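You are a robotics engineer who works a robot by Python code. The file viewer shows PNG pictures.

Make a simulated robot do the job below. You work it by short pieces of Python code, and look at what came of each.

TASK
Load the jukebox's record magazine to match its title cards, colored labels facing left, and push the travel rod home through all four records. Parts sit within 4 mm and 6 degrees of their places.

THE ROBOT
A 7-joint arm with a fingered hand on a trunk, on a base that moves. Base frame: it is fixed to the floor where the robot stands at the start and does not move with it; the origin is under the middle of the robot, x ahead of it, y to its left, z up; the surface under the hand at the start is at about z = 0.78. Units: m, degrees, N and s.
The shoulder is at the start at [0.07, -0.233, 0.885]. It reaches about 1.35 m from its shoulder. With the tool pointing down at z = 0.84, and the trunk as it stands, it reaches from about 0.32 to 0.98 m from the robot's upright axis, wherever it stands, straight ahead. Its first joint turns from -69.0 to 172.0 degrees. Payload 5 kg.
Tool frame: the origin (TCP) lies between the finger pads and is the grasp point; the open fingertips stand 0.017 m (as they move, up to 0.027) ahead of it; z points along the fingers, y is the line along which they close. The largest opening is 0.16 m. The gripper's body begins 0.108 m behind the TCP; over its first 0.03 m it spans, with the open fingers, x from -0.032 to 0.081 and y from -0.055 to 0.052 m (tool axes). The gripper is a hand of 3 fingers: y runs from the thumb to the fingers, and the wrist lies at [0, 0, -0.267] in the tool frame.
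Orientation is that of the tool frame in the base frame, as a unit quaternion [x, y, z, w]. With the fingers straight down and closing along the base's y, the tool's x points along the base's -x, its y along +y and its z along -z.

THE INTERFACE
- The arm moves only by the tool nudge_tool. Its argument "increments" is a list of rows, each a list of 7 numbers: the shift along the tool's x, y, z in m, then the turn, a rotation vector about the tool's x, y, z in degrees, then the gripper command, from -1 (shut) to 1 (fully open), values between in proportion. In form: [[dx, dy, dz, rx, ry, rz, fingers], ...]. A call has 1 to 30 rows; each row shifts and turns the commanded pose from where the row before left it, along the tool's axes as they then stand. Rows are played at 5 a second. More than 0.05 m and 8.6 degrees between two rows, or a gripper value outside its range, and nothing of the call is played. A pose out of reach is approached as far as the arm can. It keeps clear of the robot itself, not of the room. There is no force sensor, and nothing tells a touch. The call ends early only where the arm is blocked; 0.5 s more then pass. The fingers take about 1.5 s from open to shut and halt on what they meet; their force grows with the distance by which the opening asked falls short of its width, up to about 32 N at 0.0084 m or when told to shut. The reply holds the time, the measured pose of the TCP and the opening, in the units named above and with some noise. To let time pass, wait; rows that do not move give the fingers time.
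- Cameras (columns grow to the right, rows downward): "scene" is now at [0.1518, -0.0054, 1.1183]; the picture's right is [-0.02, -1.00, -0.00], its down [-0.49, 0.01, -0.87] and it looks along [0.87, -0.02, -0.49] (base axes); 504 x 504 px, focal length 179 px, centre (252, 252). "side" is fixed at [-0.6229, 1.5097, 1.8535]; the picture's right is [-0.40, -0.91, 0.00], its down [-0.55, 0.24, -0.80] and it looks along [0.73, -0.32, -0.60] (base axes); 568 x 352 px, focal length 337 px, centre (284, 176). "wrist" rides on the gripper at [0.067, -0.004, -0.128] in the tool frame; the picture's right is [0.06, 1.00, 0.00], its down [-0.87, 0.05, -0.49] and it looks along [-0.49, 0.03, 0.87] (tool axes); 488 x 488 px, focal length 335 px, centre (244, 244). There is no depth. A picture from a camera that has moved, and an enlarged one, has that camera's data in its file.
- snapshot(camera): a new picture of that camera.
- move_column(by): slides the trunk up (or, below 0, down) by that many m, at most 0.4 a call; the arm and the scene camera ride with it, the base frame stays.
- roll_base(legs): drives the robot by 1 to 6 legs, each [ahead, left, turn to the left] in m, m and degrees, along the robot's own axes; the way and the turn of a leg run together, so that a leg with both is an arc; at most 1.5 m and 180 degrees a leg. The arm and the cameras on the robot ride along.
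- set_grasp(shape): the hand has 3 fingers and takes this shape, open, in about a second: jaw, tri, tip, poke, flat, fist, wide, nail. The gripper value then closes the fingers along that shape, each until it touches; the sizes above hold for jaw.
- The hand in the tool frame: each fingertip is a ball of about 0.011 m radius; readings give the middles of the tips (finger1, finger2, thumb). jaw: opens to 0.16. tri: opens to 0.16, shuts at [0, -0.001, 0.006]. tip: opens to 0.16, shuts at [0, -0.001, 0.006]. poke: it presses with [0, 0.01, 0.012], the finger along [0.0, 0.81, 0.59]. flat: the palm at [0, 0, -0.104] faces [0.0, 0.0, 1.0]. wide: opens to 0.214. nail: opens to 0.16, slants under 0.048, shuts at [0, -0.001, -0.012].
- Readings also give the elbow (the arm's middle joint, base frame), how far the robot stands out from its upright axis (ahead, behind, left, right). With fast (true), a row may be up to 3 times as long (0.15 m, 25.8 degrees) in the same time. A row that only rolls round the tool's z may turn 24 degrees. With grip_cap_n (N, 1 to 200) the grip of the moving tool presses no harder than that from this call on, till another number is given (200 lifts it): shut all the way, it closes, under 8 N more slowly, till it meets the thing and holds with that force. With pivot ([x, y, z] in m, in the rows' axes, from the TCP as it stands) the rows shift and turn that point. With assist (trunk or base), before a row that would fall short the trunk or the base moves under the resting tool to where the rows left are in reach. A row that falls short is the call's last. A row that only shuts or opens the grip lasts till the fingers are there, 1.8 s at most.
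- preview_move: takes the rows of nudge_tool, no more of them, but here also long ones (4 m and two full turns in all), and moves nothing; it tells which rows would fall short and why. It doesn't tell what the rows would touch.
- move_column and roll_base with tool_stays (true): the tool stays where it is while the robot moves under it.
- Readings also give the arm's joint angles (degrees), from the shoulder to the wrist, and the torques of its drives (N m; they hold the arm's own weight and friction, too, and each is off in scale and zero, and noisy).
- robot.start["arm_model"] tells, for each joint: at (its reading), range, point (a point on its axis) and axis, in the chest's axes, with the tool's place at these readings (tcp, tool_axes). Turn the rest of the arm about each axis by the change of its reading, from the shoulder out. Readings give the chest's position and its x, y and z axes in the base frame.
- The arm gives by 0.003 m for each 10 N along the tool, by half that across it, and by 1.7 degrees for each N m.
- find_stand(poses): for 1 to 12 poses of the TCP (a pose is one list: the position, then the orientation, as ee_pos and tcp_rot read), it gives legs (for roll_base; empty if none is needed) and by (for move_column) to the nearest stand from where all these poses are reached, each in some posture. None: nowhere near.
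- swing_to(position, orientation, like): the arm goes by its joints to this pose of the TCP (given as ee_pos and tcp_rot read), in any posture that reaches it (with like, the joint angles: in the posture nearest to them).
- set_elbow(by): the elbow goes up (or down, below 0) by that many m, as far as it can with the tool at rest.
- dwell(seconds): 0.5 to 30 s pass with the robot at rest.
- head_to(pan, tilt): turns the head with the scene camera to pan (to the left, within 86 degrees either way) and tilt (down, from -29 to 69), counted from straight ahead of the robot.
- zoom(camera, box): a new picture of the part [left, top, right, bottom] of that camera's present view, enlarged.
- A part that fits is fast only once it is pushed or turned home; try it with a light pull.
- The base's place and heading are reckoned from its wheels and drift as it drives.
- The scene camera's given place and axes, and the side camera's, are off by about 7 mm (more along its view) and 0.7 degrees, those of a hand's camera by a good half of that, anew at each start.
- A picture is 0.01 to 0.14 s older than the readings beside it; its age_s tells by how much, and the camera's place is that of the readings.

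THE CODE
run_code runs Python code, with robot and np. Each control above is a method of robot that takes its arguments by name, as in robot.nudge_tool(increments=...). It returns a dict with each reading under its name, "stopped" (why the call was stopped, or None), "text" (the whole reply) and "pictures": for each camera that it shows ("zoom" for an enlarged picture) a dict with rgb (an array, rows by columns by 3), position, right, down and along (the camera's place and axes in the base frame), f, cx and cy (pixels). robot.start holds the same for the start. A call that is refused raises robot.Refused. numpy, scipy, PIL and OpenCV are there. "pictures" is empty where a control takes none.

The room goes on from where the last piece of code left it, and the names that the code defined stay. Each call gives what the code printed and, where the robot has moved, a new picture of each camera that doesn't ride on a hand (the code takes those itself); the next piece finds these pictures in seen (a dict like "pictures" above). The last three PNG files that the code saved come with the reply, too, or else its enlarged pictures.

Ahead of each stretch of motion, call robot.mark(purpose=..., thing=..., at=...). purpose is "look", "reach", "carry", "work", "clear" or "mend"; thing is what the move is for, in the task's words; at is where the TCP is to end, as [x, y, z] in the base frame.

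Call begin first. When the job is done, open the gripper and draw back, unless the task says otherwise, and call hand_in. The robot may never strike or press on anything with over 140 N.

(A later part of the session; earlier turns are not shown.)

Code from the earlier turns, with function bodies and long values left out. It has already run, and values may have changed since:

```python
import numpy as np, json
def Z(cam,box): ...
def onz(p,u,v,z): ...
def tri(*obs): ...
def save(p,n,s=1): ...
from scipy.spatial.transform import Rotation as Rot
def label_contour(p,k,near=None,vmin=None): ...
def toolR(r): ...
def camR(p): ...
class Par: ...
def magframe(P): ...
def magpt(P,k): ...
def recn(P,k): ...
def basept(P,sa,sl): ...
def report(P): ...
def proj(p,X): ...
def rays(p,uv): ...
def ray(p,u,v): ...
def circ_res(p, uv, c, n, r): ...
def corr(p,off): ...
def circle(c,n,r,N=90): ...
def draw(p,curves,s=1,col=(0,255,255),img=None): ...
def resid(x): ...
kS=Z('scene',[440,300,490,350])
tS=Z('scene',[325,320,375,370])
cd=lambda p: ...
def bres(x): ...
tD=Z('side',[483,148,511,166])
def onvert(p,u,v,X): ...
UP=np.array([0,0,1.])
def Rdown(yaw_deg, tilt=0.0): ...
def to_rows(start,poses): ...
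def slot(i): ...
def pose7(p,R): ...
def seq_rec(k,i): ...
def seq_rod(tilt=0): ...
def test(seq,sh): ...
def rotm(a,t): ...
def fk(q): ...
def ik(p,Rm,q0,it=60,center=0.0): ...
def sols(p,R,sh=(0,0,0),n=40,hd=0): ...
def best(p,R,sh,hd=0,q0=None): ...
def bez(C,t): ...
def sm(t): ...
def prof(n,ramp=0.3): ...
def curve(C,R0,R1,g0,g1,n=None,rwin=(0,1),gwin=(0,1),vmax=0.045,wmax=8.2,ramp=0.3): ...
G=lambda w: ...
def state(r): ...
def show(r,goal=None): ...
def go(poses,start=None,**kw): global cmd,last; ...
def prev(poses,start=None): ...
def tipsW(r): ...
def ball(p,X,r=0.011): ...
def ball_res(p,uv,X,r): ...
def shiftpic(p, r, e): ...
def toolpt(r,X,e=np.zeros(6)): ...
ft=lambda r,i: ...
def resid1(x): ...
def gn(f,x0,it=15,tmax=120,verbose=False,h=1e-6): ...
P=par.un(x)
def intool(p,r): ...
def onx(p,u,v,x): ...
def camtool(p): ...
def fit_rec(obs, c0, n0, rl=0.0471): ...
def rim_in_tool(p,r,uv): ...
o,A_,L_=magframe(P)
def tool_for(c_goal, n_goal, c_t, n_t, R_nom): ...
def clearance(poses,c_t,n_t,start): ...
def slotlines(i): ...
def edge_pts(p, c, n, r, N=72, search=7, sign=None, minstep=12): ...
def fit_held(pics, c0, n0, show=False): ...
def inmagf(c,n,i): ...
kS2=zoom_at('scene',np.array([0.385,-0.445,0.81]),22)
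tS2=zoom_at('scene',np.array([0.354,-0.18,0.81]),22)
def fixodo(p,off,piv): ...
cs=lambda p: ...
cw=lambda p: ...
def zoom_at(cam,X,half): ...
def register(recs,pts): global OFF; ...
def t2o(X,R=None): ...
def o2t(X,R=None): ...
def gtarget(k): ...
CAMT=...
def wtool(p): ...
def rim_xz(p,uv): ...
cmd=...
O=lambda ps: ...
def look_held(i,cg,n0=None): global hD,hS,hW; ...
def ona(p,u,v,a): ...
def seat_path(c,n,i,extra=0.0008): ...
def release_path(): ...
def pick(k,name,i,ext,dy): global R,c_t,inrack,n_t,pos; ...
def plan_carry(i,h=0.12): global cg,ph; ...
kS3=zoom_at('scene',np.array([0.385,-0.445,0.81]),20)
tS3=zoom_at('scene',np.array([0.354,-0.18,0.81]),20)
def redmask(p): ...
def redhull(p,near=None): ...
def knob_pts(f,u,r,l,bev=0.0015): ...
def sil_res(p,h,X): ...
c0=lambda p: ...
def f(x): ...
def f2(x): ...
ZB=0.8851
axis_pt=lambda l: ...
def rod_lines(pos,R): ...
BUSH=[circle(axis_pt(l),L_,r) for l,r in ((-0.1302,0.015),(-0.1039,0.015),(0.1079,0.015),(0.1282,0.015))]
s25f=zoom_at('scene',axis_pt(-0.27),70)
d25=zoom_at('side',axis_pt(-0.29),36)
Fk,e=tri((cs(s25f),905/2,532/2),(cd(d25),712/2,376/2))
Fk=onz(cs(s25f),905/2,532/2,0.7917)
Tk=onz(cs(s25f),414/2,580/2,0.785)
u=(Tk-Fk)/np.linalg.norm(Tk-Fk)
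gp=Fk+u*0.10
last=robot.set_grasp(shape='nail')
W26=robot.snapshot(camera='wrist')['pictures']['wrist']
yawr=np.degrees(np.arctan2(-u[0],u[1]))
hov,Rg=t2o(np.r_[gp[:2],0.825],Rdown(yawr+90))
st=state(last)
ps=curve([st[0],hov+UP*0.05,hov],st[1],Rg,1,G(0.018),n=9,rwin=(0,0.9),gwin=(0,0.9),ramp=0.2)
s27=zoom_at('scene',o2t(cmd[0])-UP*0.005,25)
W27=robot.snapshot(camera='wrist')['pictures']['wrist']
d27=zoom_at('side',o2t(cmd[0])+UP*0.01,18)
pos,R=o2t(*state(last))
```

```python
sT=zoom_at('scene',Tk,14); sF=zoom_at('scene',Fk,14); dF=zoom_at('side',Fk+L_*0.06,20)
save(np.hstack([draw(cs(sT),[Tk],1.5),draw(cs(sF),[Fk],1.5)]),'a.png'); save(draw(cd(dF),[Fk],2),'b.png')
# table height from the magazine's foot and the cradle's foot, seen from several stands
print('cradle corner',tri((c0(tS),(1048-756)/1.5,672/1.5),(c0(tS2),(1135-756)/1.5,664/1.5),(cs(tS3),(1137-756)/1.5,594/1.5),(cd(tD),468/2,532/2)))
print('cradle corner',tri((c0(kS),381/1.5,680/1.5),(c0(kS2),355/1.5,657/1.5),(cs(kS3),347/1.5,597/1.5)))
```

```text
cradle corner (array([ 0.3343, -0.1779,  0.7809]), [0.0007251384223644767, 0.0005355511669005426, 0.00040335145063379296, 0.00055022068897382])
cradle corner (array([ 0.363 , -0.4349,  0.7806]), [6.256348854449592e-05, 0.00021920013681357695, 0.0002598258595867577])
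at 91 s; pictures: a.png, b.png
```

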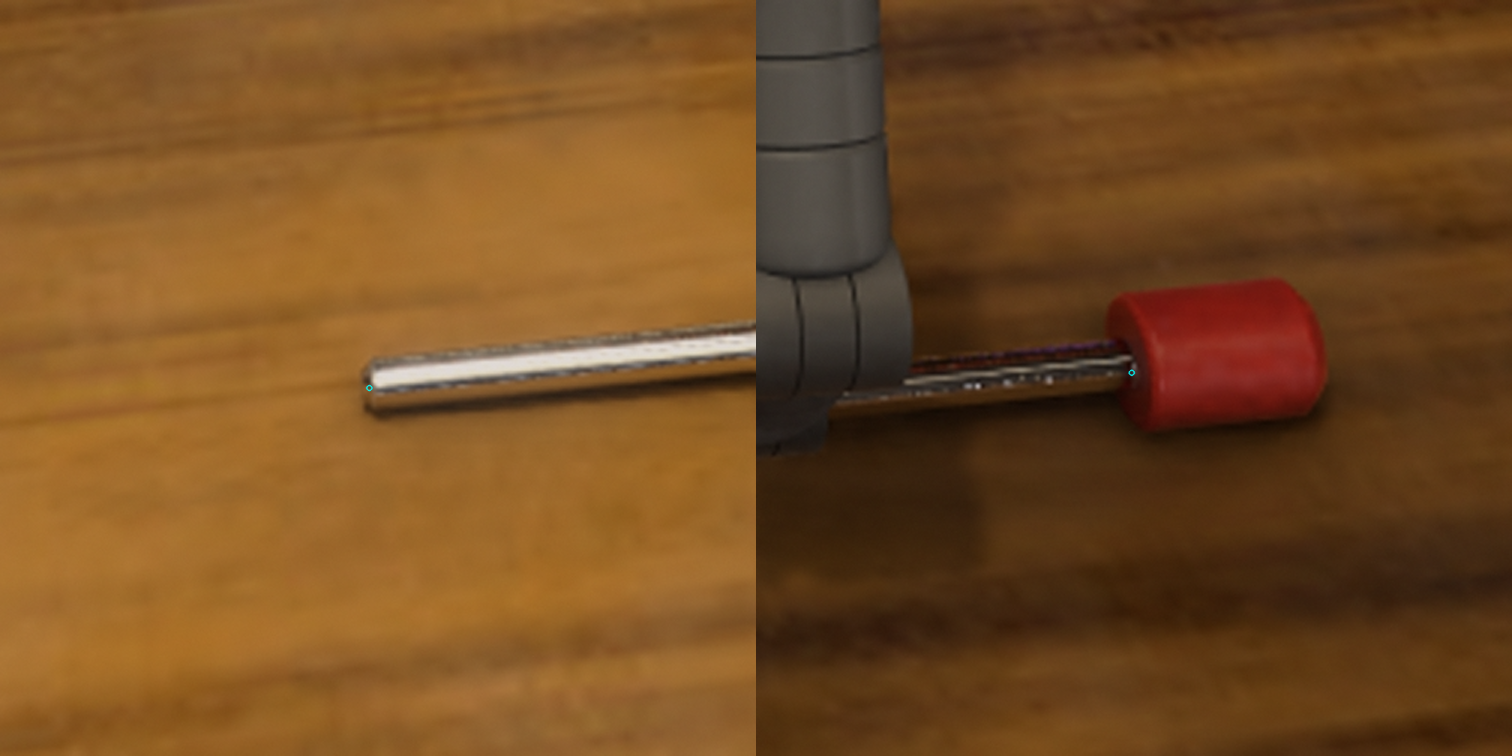

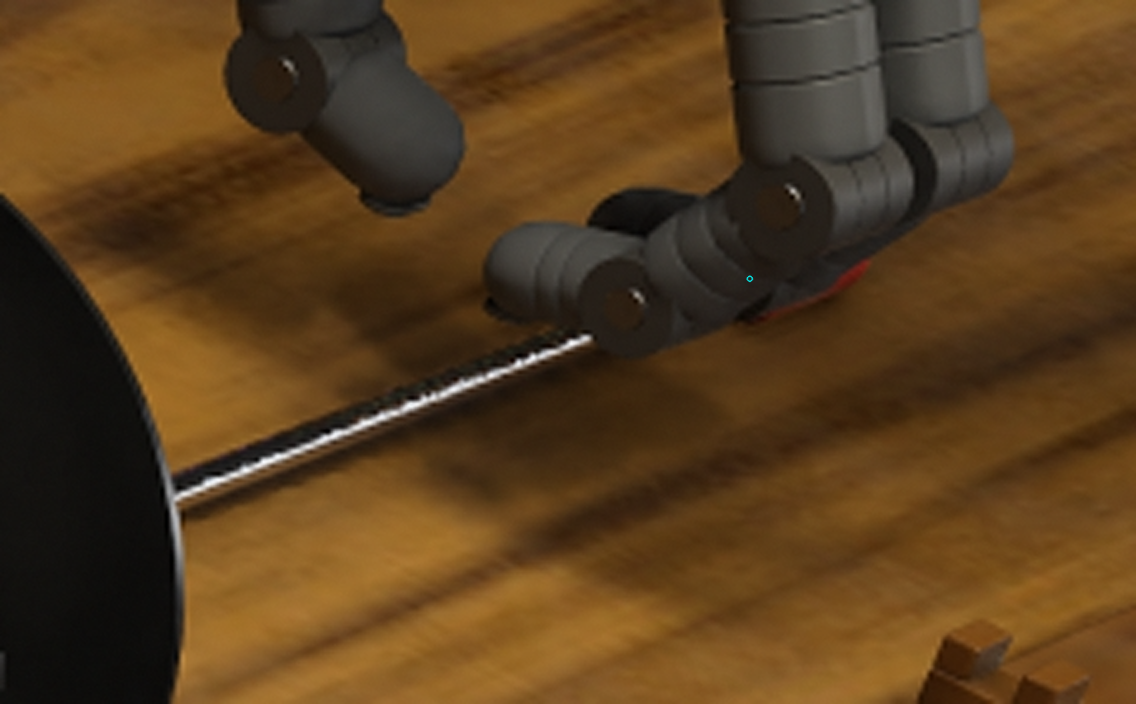

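```python
qt=wtool(W27)
pts=[onz(qt,a/2,b/2,z) for (a,b),z in (((491,2),0.0352),((480,300),0.0365),((461,795),0.0402))]; print(np.array(pts))
print('tips',onz(qt,421/2,503/2,-0.012),onz(qt,543/2,448/2,-0.012),onz(qt,531/2,570/2,-0.012))
qr=intool(corr(W27,P['wrist']),last); print(qr['position'],CAMT['position'],qr['right'],CAMT['right'])
# nails and knuckles from the side camera, in the tool frame
pos,R=o2t(*state(last)); qd=cd(dF)
def ontoolx(p,u_,v_,x):
    o_,d=ray(p,u_,v_); o_=R.inv().apply(o_-pos); d=R.inv().apply(d); return o_+d*(x-o_[0])/d[0]
for nm,uv,x in [('f knuckle',(623,308),-0.027),('t knuckle',(275,80),-0.012),('t ball',(410,145),0),('f ball',(532,270),-0.015),('t nail front',(428,205),0),('t nail back',(372,205),0),('f nail front',(487,303),-0.015),('shaft',(400,405),-0.095)]: print(nm,ontoolx(qd,uv[0]/2,uv[1]/2,x))
```

```text
[[ 0.0923 -0.0051  0.0352]
 [ 0.0313 -0.0043  0.0365]
 [-0.1666 -0.002   0.0402]]
tips [ 0.0001 -0.0145 -0.012 ] [ 0.0144  0.0099 -0.012 ] [-0.0159  0.0102 -0.012 ]
[ 0.073  -0.0069 -0.1329] [ 0.073  -0.004  -0.1335] [0.0559 0.9984 0.005 ] [0.0564 0.9984 0.0041]
f knuckle [-0.027   0.0448 -0.0189]
t knuckle [-0.012  -0.0506 -0.0188]
t ball [ 0.     -0.025  -0.0132]
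f ball [-0.015   0.0176 -0.0099]
t nail front [ 0.     -0.0166 -0.0031]
t nail back [ 0.     -0.028   0.0029]
f nail front [-0.015   0.0114  0.0014]
shaft [-0.095   0.0477 -0.0172]
at 91 s; pictures: none, as the robot has not moved
```

```python
g=cmd[0]+cmd[1].apply([0,-0.0028,0])-UP*0.0438
Rg=cmd[1]*Rot.from_rotvec([0,0,-0.012])
h=cmd[0][2]-g[2]
ps=[(np.r_[(cmd[0]+(g-cmd[0])*fc)[:2],cmd[0][2]-h*fz],Rg,G(0.018)) for fz,fc in ((0.15,0.5),(0.42,1),(0.68,1),(0.86,1),(0.96,1),(1,1))]
robot.mark(purpose='mend',thing='travel rod',at=[float(v) for v in g])
go(ps); print(last['fingertips'],last['joint torques'])
W28=Z('wrist',[150,150,340,340]); save(W28,'a.png',2)
d28=zoom_at('side',o2t(cmd[0])+UP*0.02,18); save(d28,'b.png',2)
```

```text
t=92.3 stopped=None p=[ 0.5051 -0.2092  0.7812] gap=0.0188 q=[121.2, 31.5, -122.6, 119.9, -64.2, 15.0, -9.9] chest=[-0.1488, -0.0801, 1.0705]
  err mm=[1.1 0.3 0. ] deg=[-0.08 -0.08 -0.31]
[[0.0155, 0.0188, -0.0121], [-0.0152, 0.0196, -0.0126], [-0.0002, -0.0215, -0.0138]] [57.17, -6.48, 19.81, -4.9, 0.24, -0.18, -0.09]
at 92 s; pictures: scene, side, a.png, b.png
```

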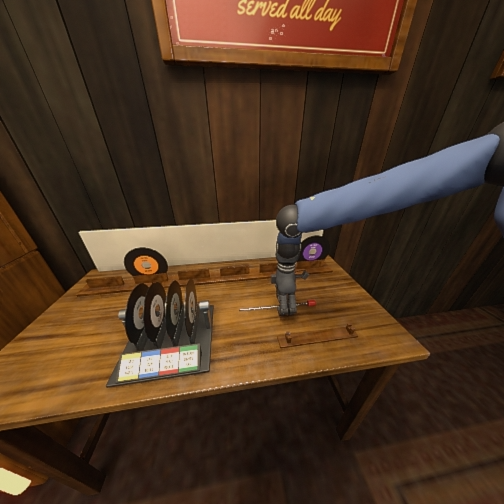

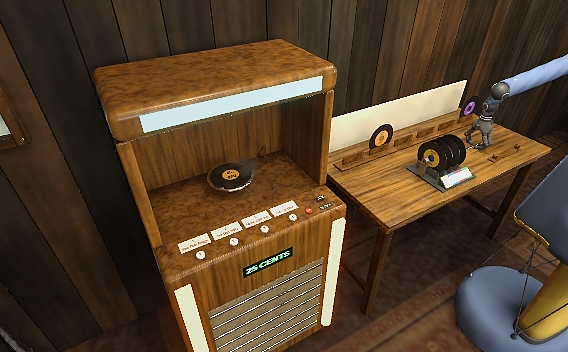

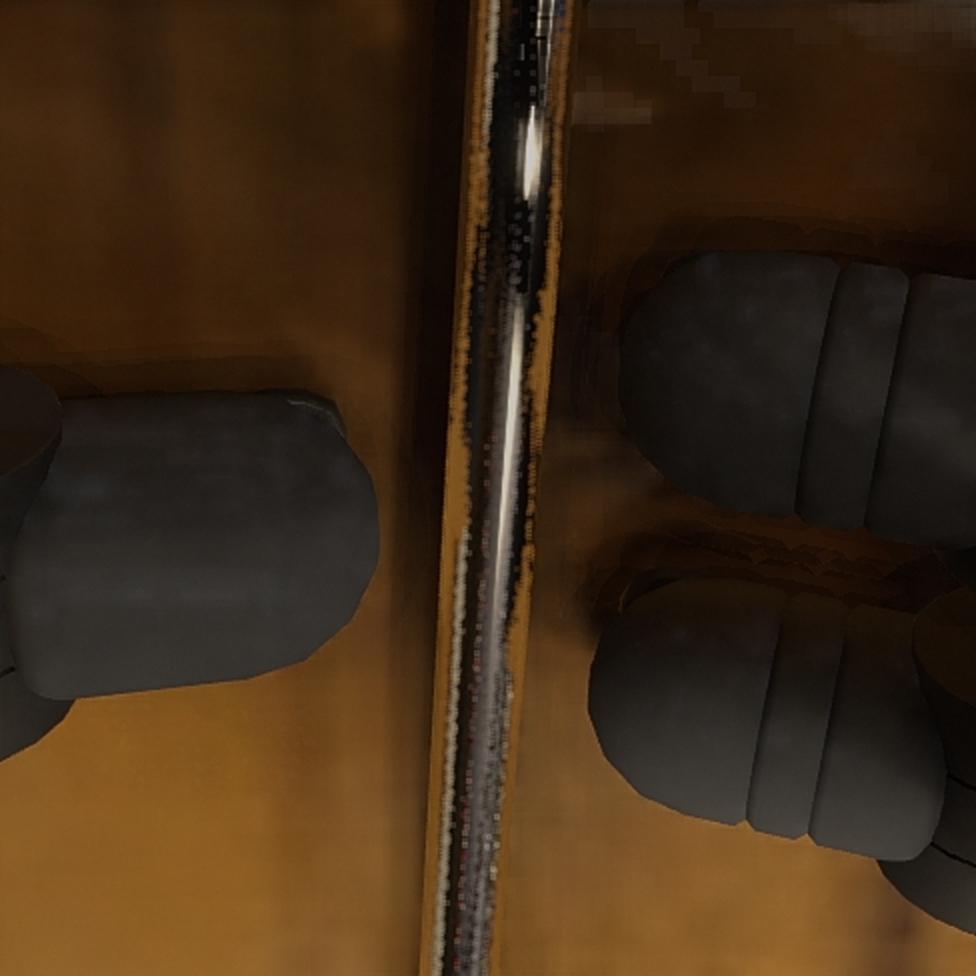

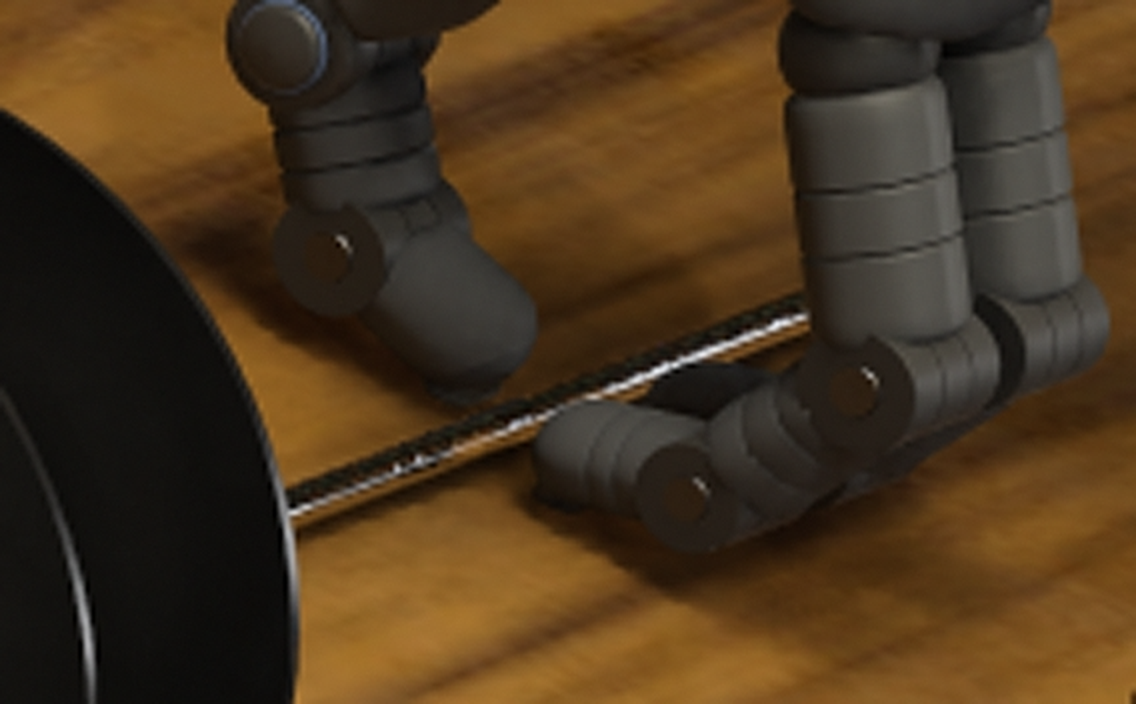

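```python
robot.mark(purpose='mend',thing='travel rod',at=[float(v) for v in g+UP*0.024])
go([(g,Rg,-1)],grip_cap_n=6); print(last['fingertips'],last['joint torques'])
W29=Z('wrist',[150,150,340,340])
go([(g+UP*h,Rg,-1) for h in (0.003,0.009,0.017,0.024)]); print(last['fingertips'],last['joint torques'])
W30=Z('wrist',[150,150,340,340]); save(np.hstack([W29['rgb'],W30['rgb']]),'a.png',1.5)
s30=zoom_at('scene',gp+u*0.02+UP*0.02,50); save(s30,'b.png',2)
d30=zoom_at('side',o2t(cmd[0])+UP*0.01,22); save(d30,'c.png',2)
```

```text
t=93.6 stopped=None p=[ 0.5049 -0.2089  0.7811] gap=0.0032 q=[121.2, 31.5, -122.6, 119.9, -64.2, 15.0, -9.8] chest=[-0.149, -0.0801, 1.0705]
  err mm=[ 0.9  0.6 -0.1] deg=[-0.08 -0.08 -0.31]
[[0.0143, 0.011, -0.0121], [-0.0149, 0.0112, -0.0123], [-0.0008, -0.0144, -0.013]] [55.51, -6.89, 20.51, -5.64, 0.32, -0.29, -0.08]
t=94.8 stopped=None p=[ 0.5032 -0.2107  0.8061] gap=0.0003 q=[123.3, 31.7, -122.2, 120.0, -64.8, 17.2, -9.9] chest=[-0.1485, -0.0794, 1.0706]
  err mm=[-0.8 -1.2  0.9] deg=[ 0.01 -0.16 -0.31]
[[0.0146, 0.0103, -0.0111], [-0.0146, 0.01, -0.0115], [0.0, -0.0128, -0.0129]] [55.63, -8.1, 20.71, -5.88, 0.04, 0.07, -0.06]
at 95 s; pictures: scene, side, a.png, b.png, c.png
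```

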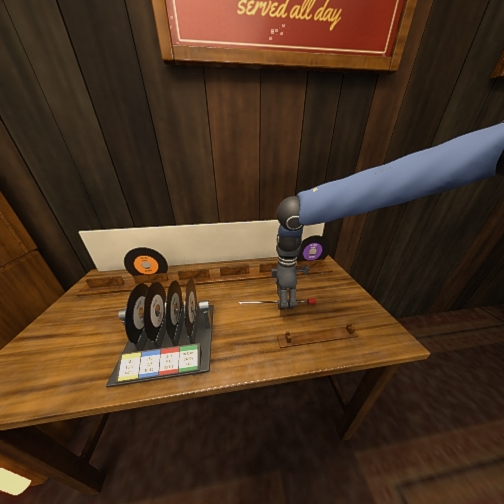

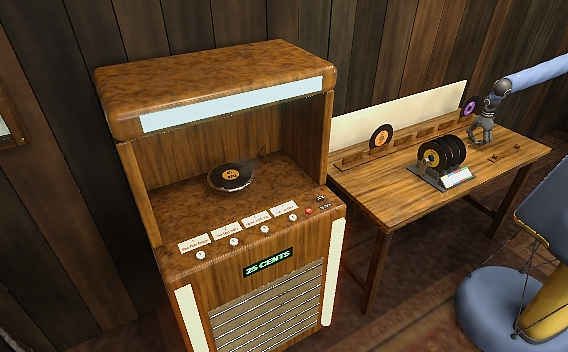

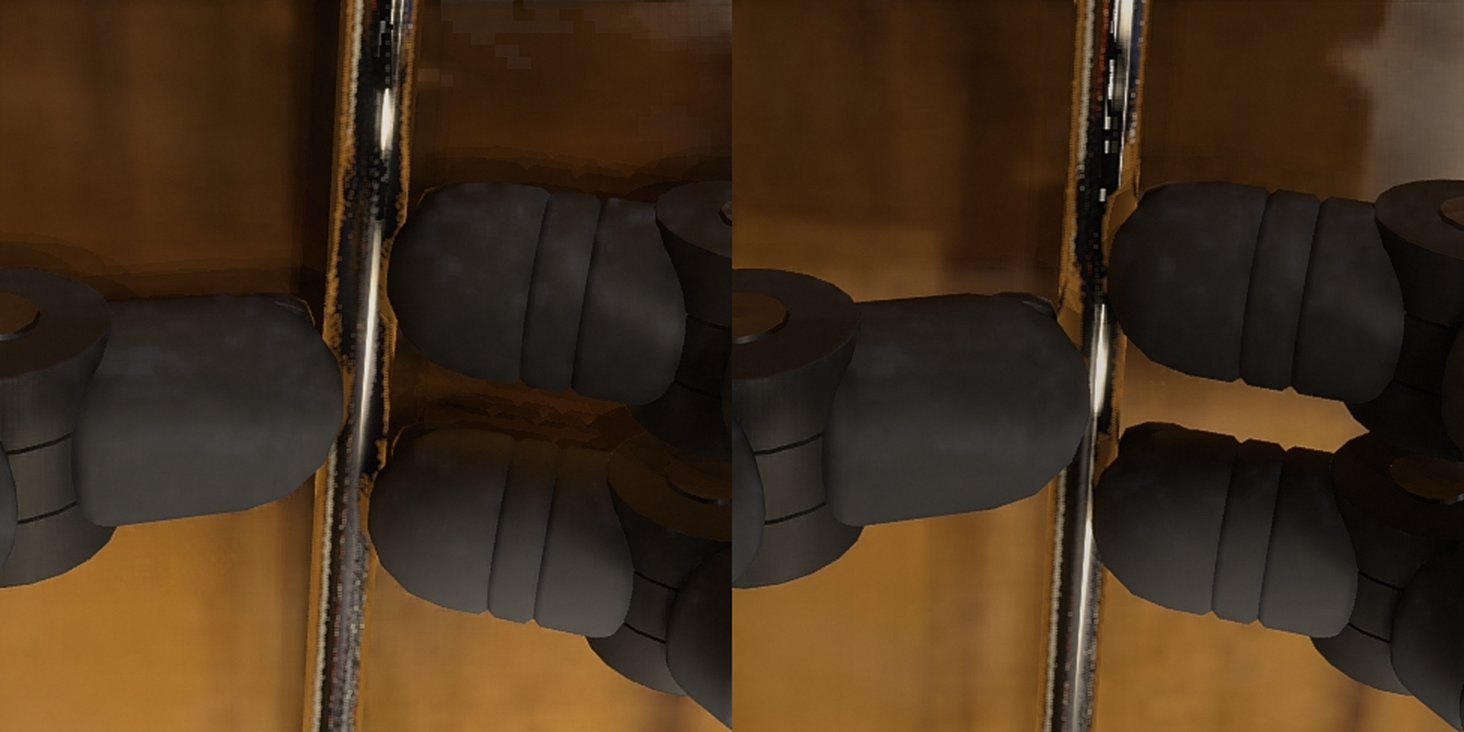

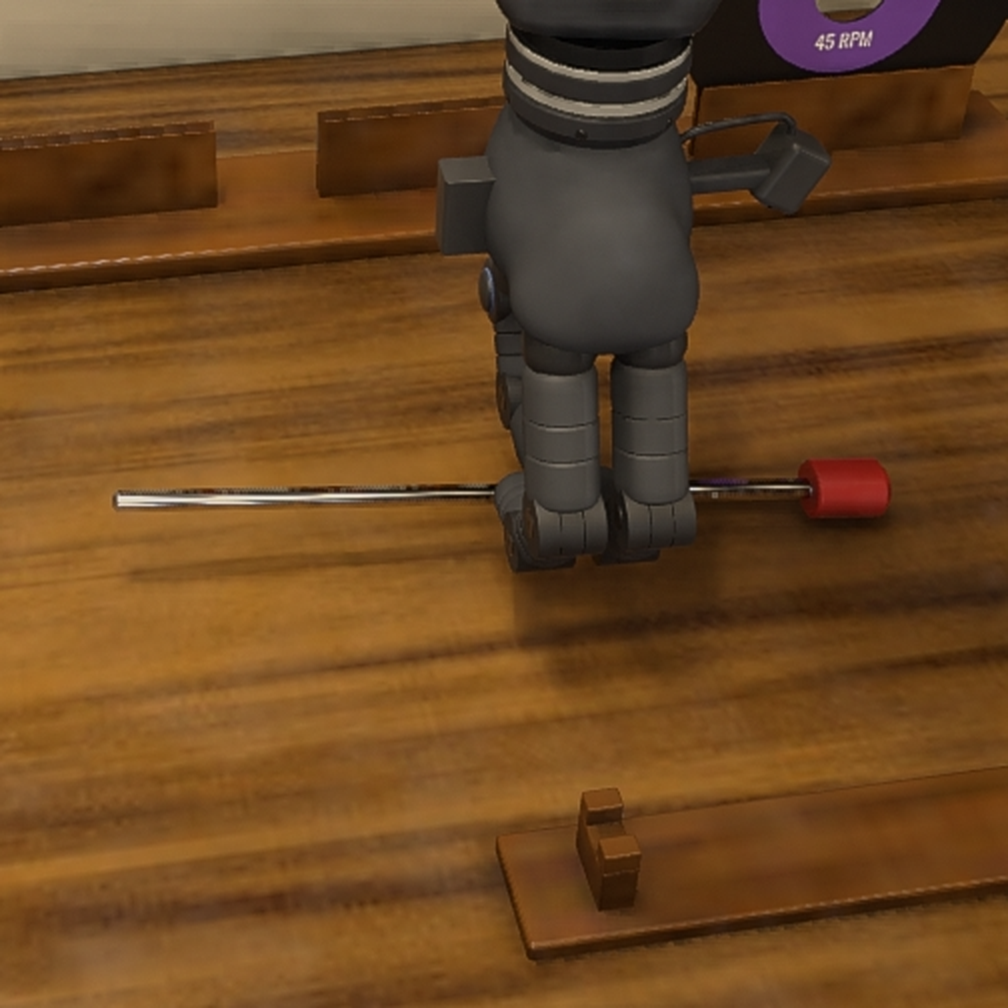

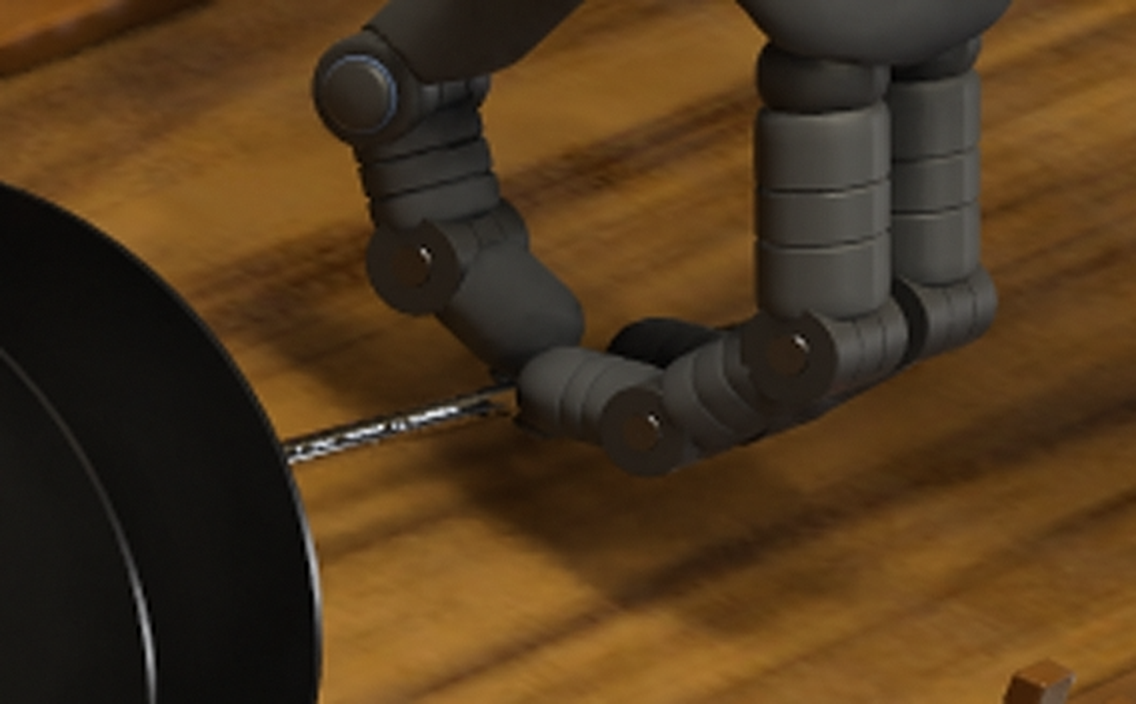

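```python
W30f=robot.snapshot(camera='wrist')['pictures']['wrist']; save(W30f,'a.png',2)
def worldW(p,r):
    # wrist picture placed by the tool reading and the fixed mount
    pos,R=o2t(*state(r)); q=dict(p); q['position']=pos+R.apply(CAMT['position'])
    for k in('right','down','along'): q[k]=R.apply(CAMT[k])
    return q
w30t=Z('wrist',[180,370,280,470]); save(w30t,'b.png',2)
```

```text
at 95 s; pictures: a.png, b.png
```

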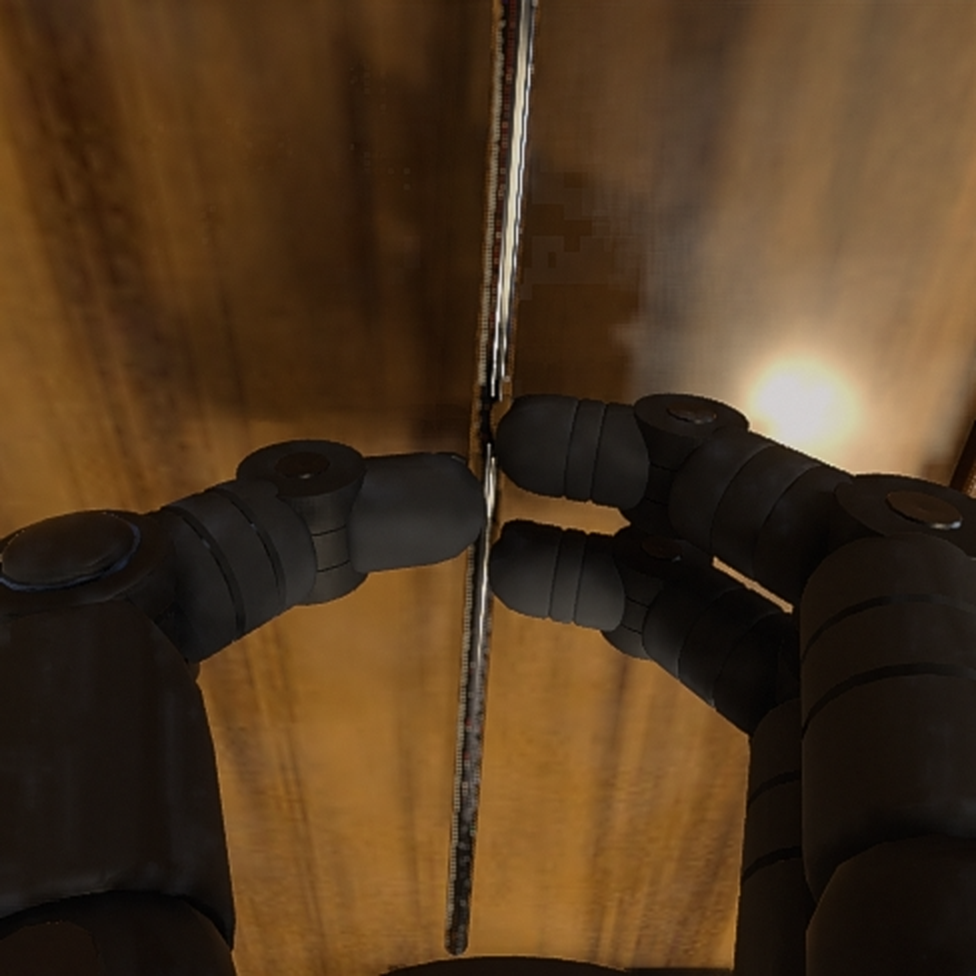

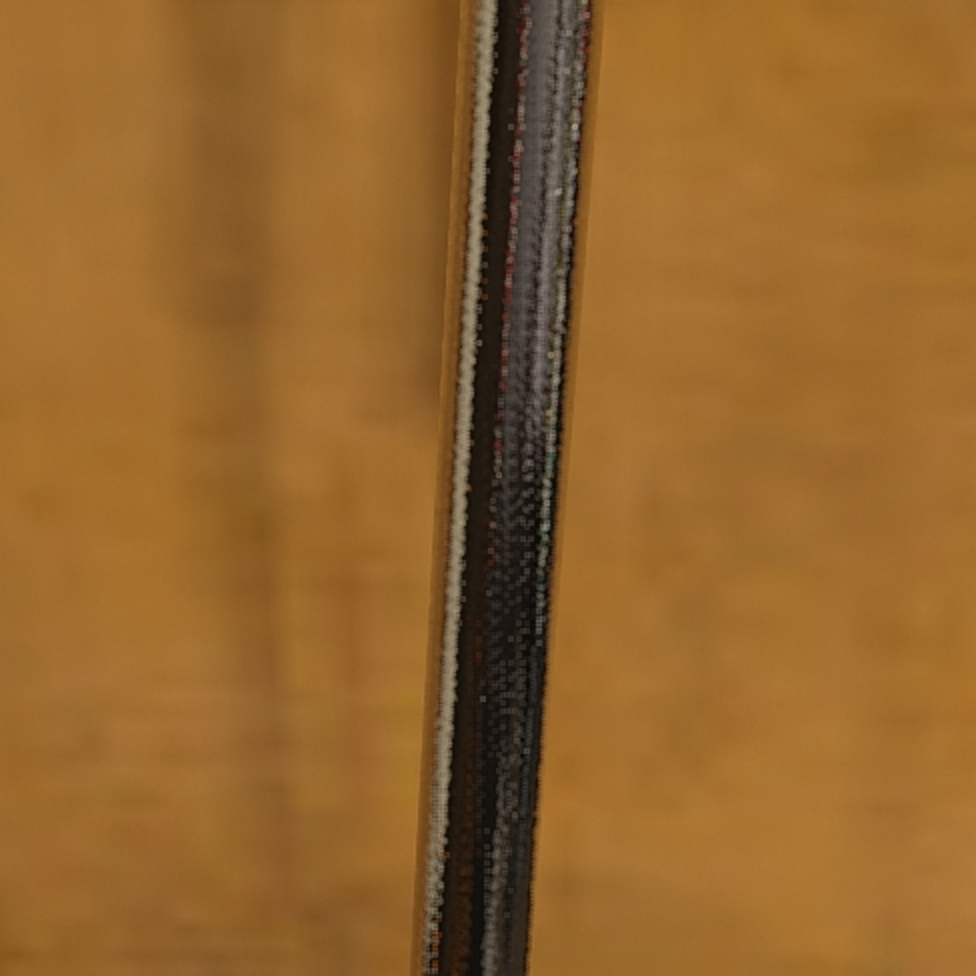

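```python
def fit_rod(wp,wline,wtip,sp,stip,sface,F0,u0,extra=()):
    a=np.cross(u0,UP); a/=np.linalg.norm(a); b=np.cross(a,u0)
    U=lambda x:(u0+a*x[3]+b*x[4])/np.linalg.norm(u0+a*x[3]+b*x[4])
    def line_res(p,uv,F,u):
        n=np.cross(F-p['position'],u); n/=np.linalg.norm(n); d=rays(p,uv); d/=np.linalg.norm(d,axis=1)[:,None]; return d@n*p['f']
    def f(x):
        F=x[:3];u=U(x); r=[line_res(wp,np.array(wline,float),F,u)/0.4]
        if wtip is not None: r.append((proj(wp,F+u*0.2655)-wtip)/np.array([0.5,1.5]))
        if stip is not None: r.append((proj(sp,F+u*0.2666)-stip)/1.)
        if sface is not None: r.append((proj(sp,F)-sface)/1.)
        for p,uv in extra: r.append(line_res(p,np.array(uv,float),F,u)/0.7)
        return np.concatenate(r)
    x,r,s=gn(f,[*F0,0,0]); print('res',np.round(r,1)); return x[:3],U(x)
def rodinfo(F,u):
    T=F+u*0.2666
    print('face a,l,z',np.round([(F-o)@A_*1e3,(F-o)@L_*1e3,(F[2]-ZB)*1e3],1),'tip',np.round([(T-o)@A_*1e3,(T-o)@L_*1e3,(T[2]-ZB)*1e3],1),'yaw,pitch',np.round(np.degrees([-u@A_,u[2]]),2))
pos,R=o2t(*state(last))
for wp_ in (cw(W30f),worldW(W30f,last)):
    F,u=fit_rod(wp_,np.array([(516,2),(503,240),(473,700)])/2,np.array([456,947])/2,cs(s30),np.array([114,500])/2,np.array([807,490])/2,Fk+UP*0.015,u)
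    rodinfo(F,u); print(F,R.inv().apply(F-pos),R.inv().apply(F+u*0.1-pos),R.inv().apply(u))
```

```text
res [ 1.3 -1.1 -0.4  1.1 -1.3  0.5 -1.5 -1.3 -0.4]
face a,l,z [  49.3 -494.9  -87.2] tip [  61.2 -229.7  -63.2] yaw,pitch [-2.56  5.16]
[ 0.51   -0.313   0.7979] [ 0.0994 -0.0024  0.0083] [-0.0001 -0.0026 -0.0008] [-0.9959 -0.0028 -0.0901]
res [ 1.2 -1.2 -0.5  0.8 -0.1  0.2 -0.3 -0.3 -0.1]
face a,l,z [  47.4 -494.7  -85.7] tip [  59.3 -229.3  -62.5] yaw,pitch [-2.55  4.97]
[ 0.5081 -0.313   0.7994] [ 0.0993 -0.0005  0.0067] [-0.0004 -0.0007 -0.002 ] [-0.9962 -0.0027 -0.0869]
at 95 s; pictures: none, as the robot has not moved
```

```python
robot.mark(purpose='mend',thing='travel rod',at=[float(v) for v in cmd[0]])
go([(cmd[0],cmd[1],-1)]*2,grip_cap_n=12); print(last['fingertips'])
W31f=robot.snapshot(camera='wrist')['pictures']['wrist']
W31=Z('wrist',[150,150,340,340]); save(np.hstack([W30['rgb'],W31['rgb']]),'a.png',1.5); save(W31f,'c.png',2)
s31=zoom_at('scene',gp+np.array([-0.002,0.02,0.02]),50); save(draw(cs(s31),[F,F+u*0.2666],2),'b.png')
```

```text
t=95.4 stopped=None p=[ 0.5033 -0.2106  0.806 ] gap=0.0 q=[123.3, 31.7, -122.2, 120.0, -64.8, 17.2, -9.9] chest=[-0.1483, -0.0793, 1.0706]
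  err mm=[-0.7 -1.1  0.8] deg=[ 0.01 -0.16 -0.31]
[[0.0146, 0.0103, -0.0111], [-0.0146, 0.01, -0.0115], [0.0, -0.0128, -0.0129]]
at 95 s; pictures: scene, side, a.png, c.png, b.png
```

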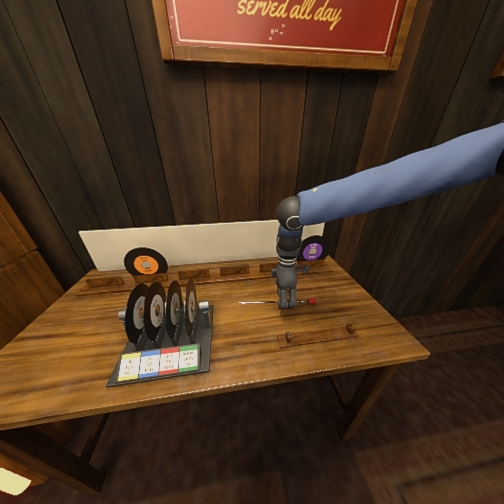

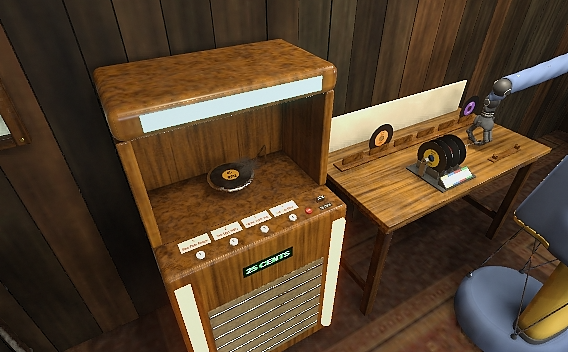

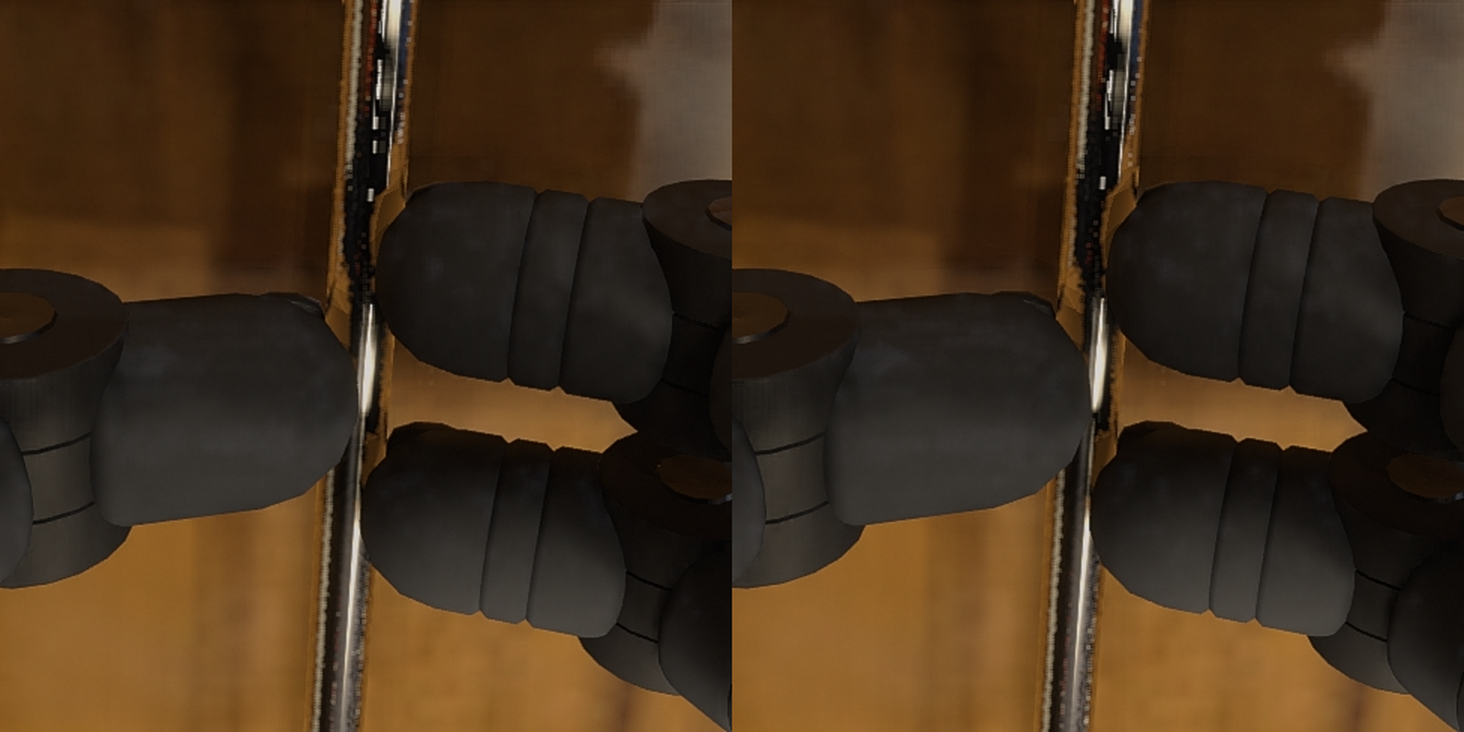

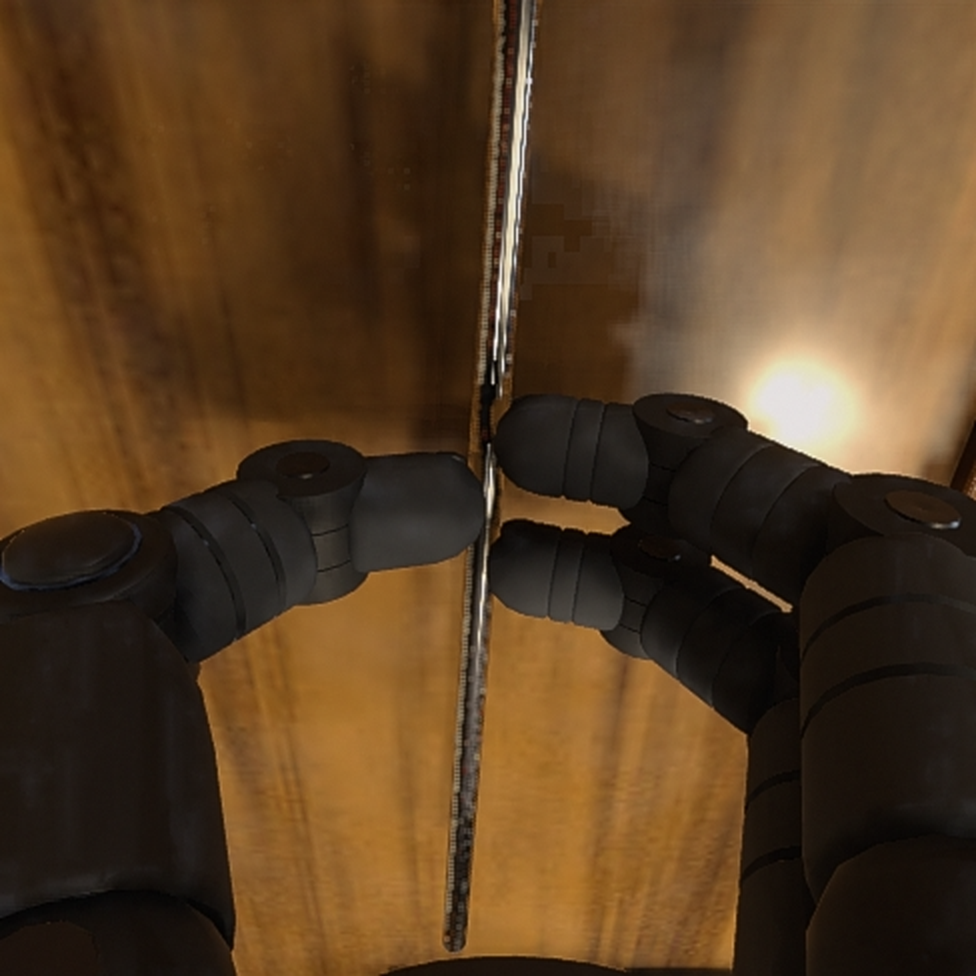

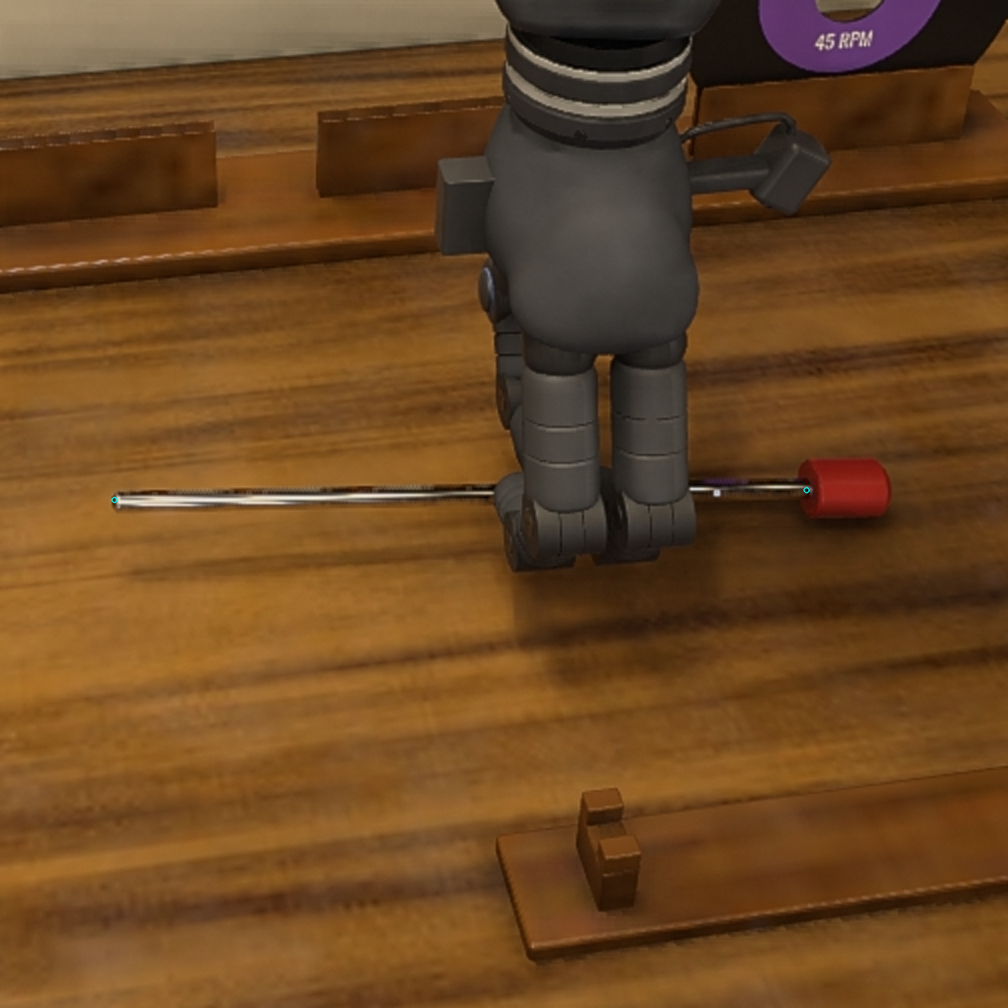

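```python
pos,R=o2t(*state(last))
F,u=fit_rod(worldW(W31f,last),np.array([(516,2),(503,240),(472,700)])/2,np.array([454.5,944])/2,cs(s31),np.array([114,500])/2,np.array([807,490])/2,F,u)
rodinfo(F,u)
F_t=R.inv().apply(F-pos); u_t=R.inv().apply(u); T_t=F_t+u_t*0.2666
ax=np.cross(u,UP); ax/=np.linalg.norm(ax); R1=Rot.from_rotvec(ax*np.arcsin(-u[2]))*R; u1=R1.apply(u_t)
R2=Rot.from_euler('z',np.arctan2(np.cross(u1,L_)[2],u1@L_))*R1
pre=axis_pt(-0.150)-R2.apply(T_t)
ps=curve([pos,pos+UP*0.04,pre-L_*0.03,pre],R,R2,-1,-1,n=12,ramp=0.45)
print(prev(O(ps+[(pre+L_*0.16,R2,-1)]),state(last)))
robot.mark(purpose='carry',thing='travel rod',at=[float(v) for v in t2o(pre)])
go(O(ps),start=state(last)); print(last['fingertips'])
F,T=rod_lines(*o2t(*state(last)))
W32=robot.snapshot(camera='wrist')['pictures']['wrist']; w32=Z('wrist',[180,388,280,488]); s32=zoom_at('scene',axis_pt(-0.15),18); s32f=zoom_at('scene',axis_pt(-0.27),70)
save(np.hstack([draw(cw(w32),BUSH[:2],2)[:976],draw(cs(s32),BUSH[:2]+[axis_pt(-0.15)],2)[:976]]),'a.png')
save(draw(cs(s32f),[F,T],2),'b.png'); save(W32,'c.png',2)
```

```text
res [ 1.4 -1.4 -0.6  0.9  0.2  0.2  0.  -0.2 -0.1]
face a,l,z [  47.4 -494.7  -85.6] tip [  59.9 -229.3  -63.2] yaw,pitch [-2.67  4.81]
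every row is in reach
t=98.3 stopped=None p=[ 0.4428 -0.1379  0.8824] gap=0.0 q=[129.2, 23.5, -115.2, 124.0, -68.8, 24.9, -0.9] chest=[-0.15, -0.0781, 1.0713]
  err mm=[ 0.4  1.  -0.8] deg=[0.   0.2  0.15]
[[0.0146, 0.0103, -0.0111], [-0.0146, 0.01, -0.0115], [0.0, -0.0128, -0.0129]]
at 98 s; pictures: scene, side, a.png, b.png, c.png
```

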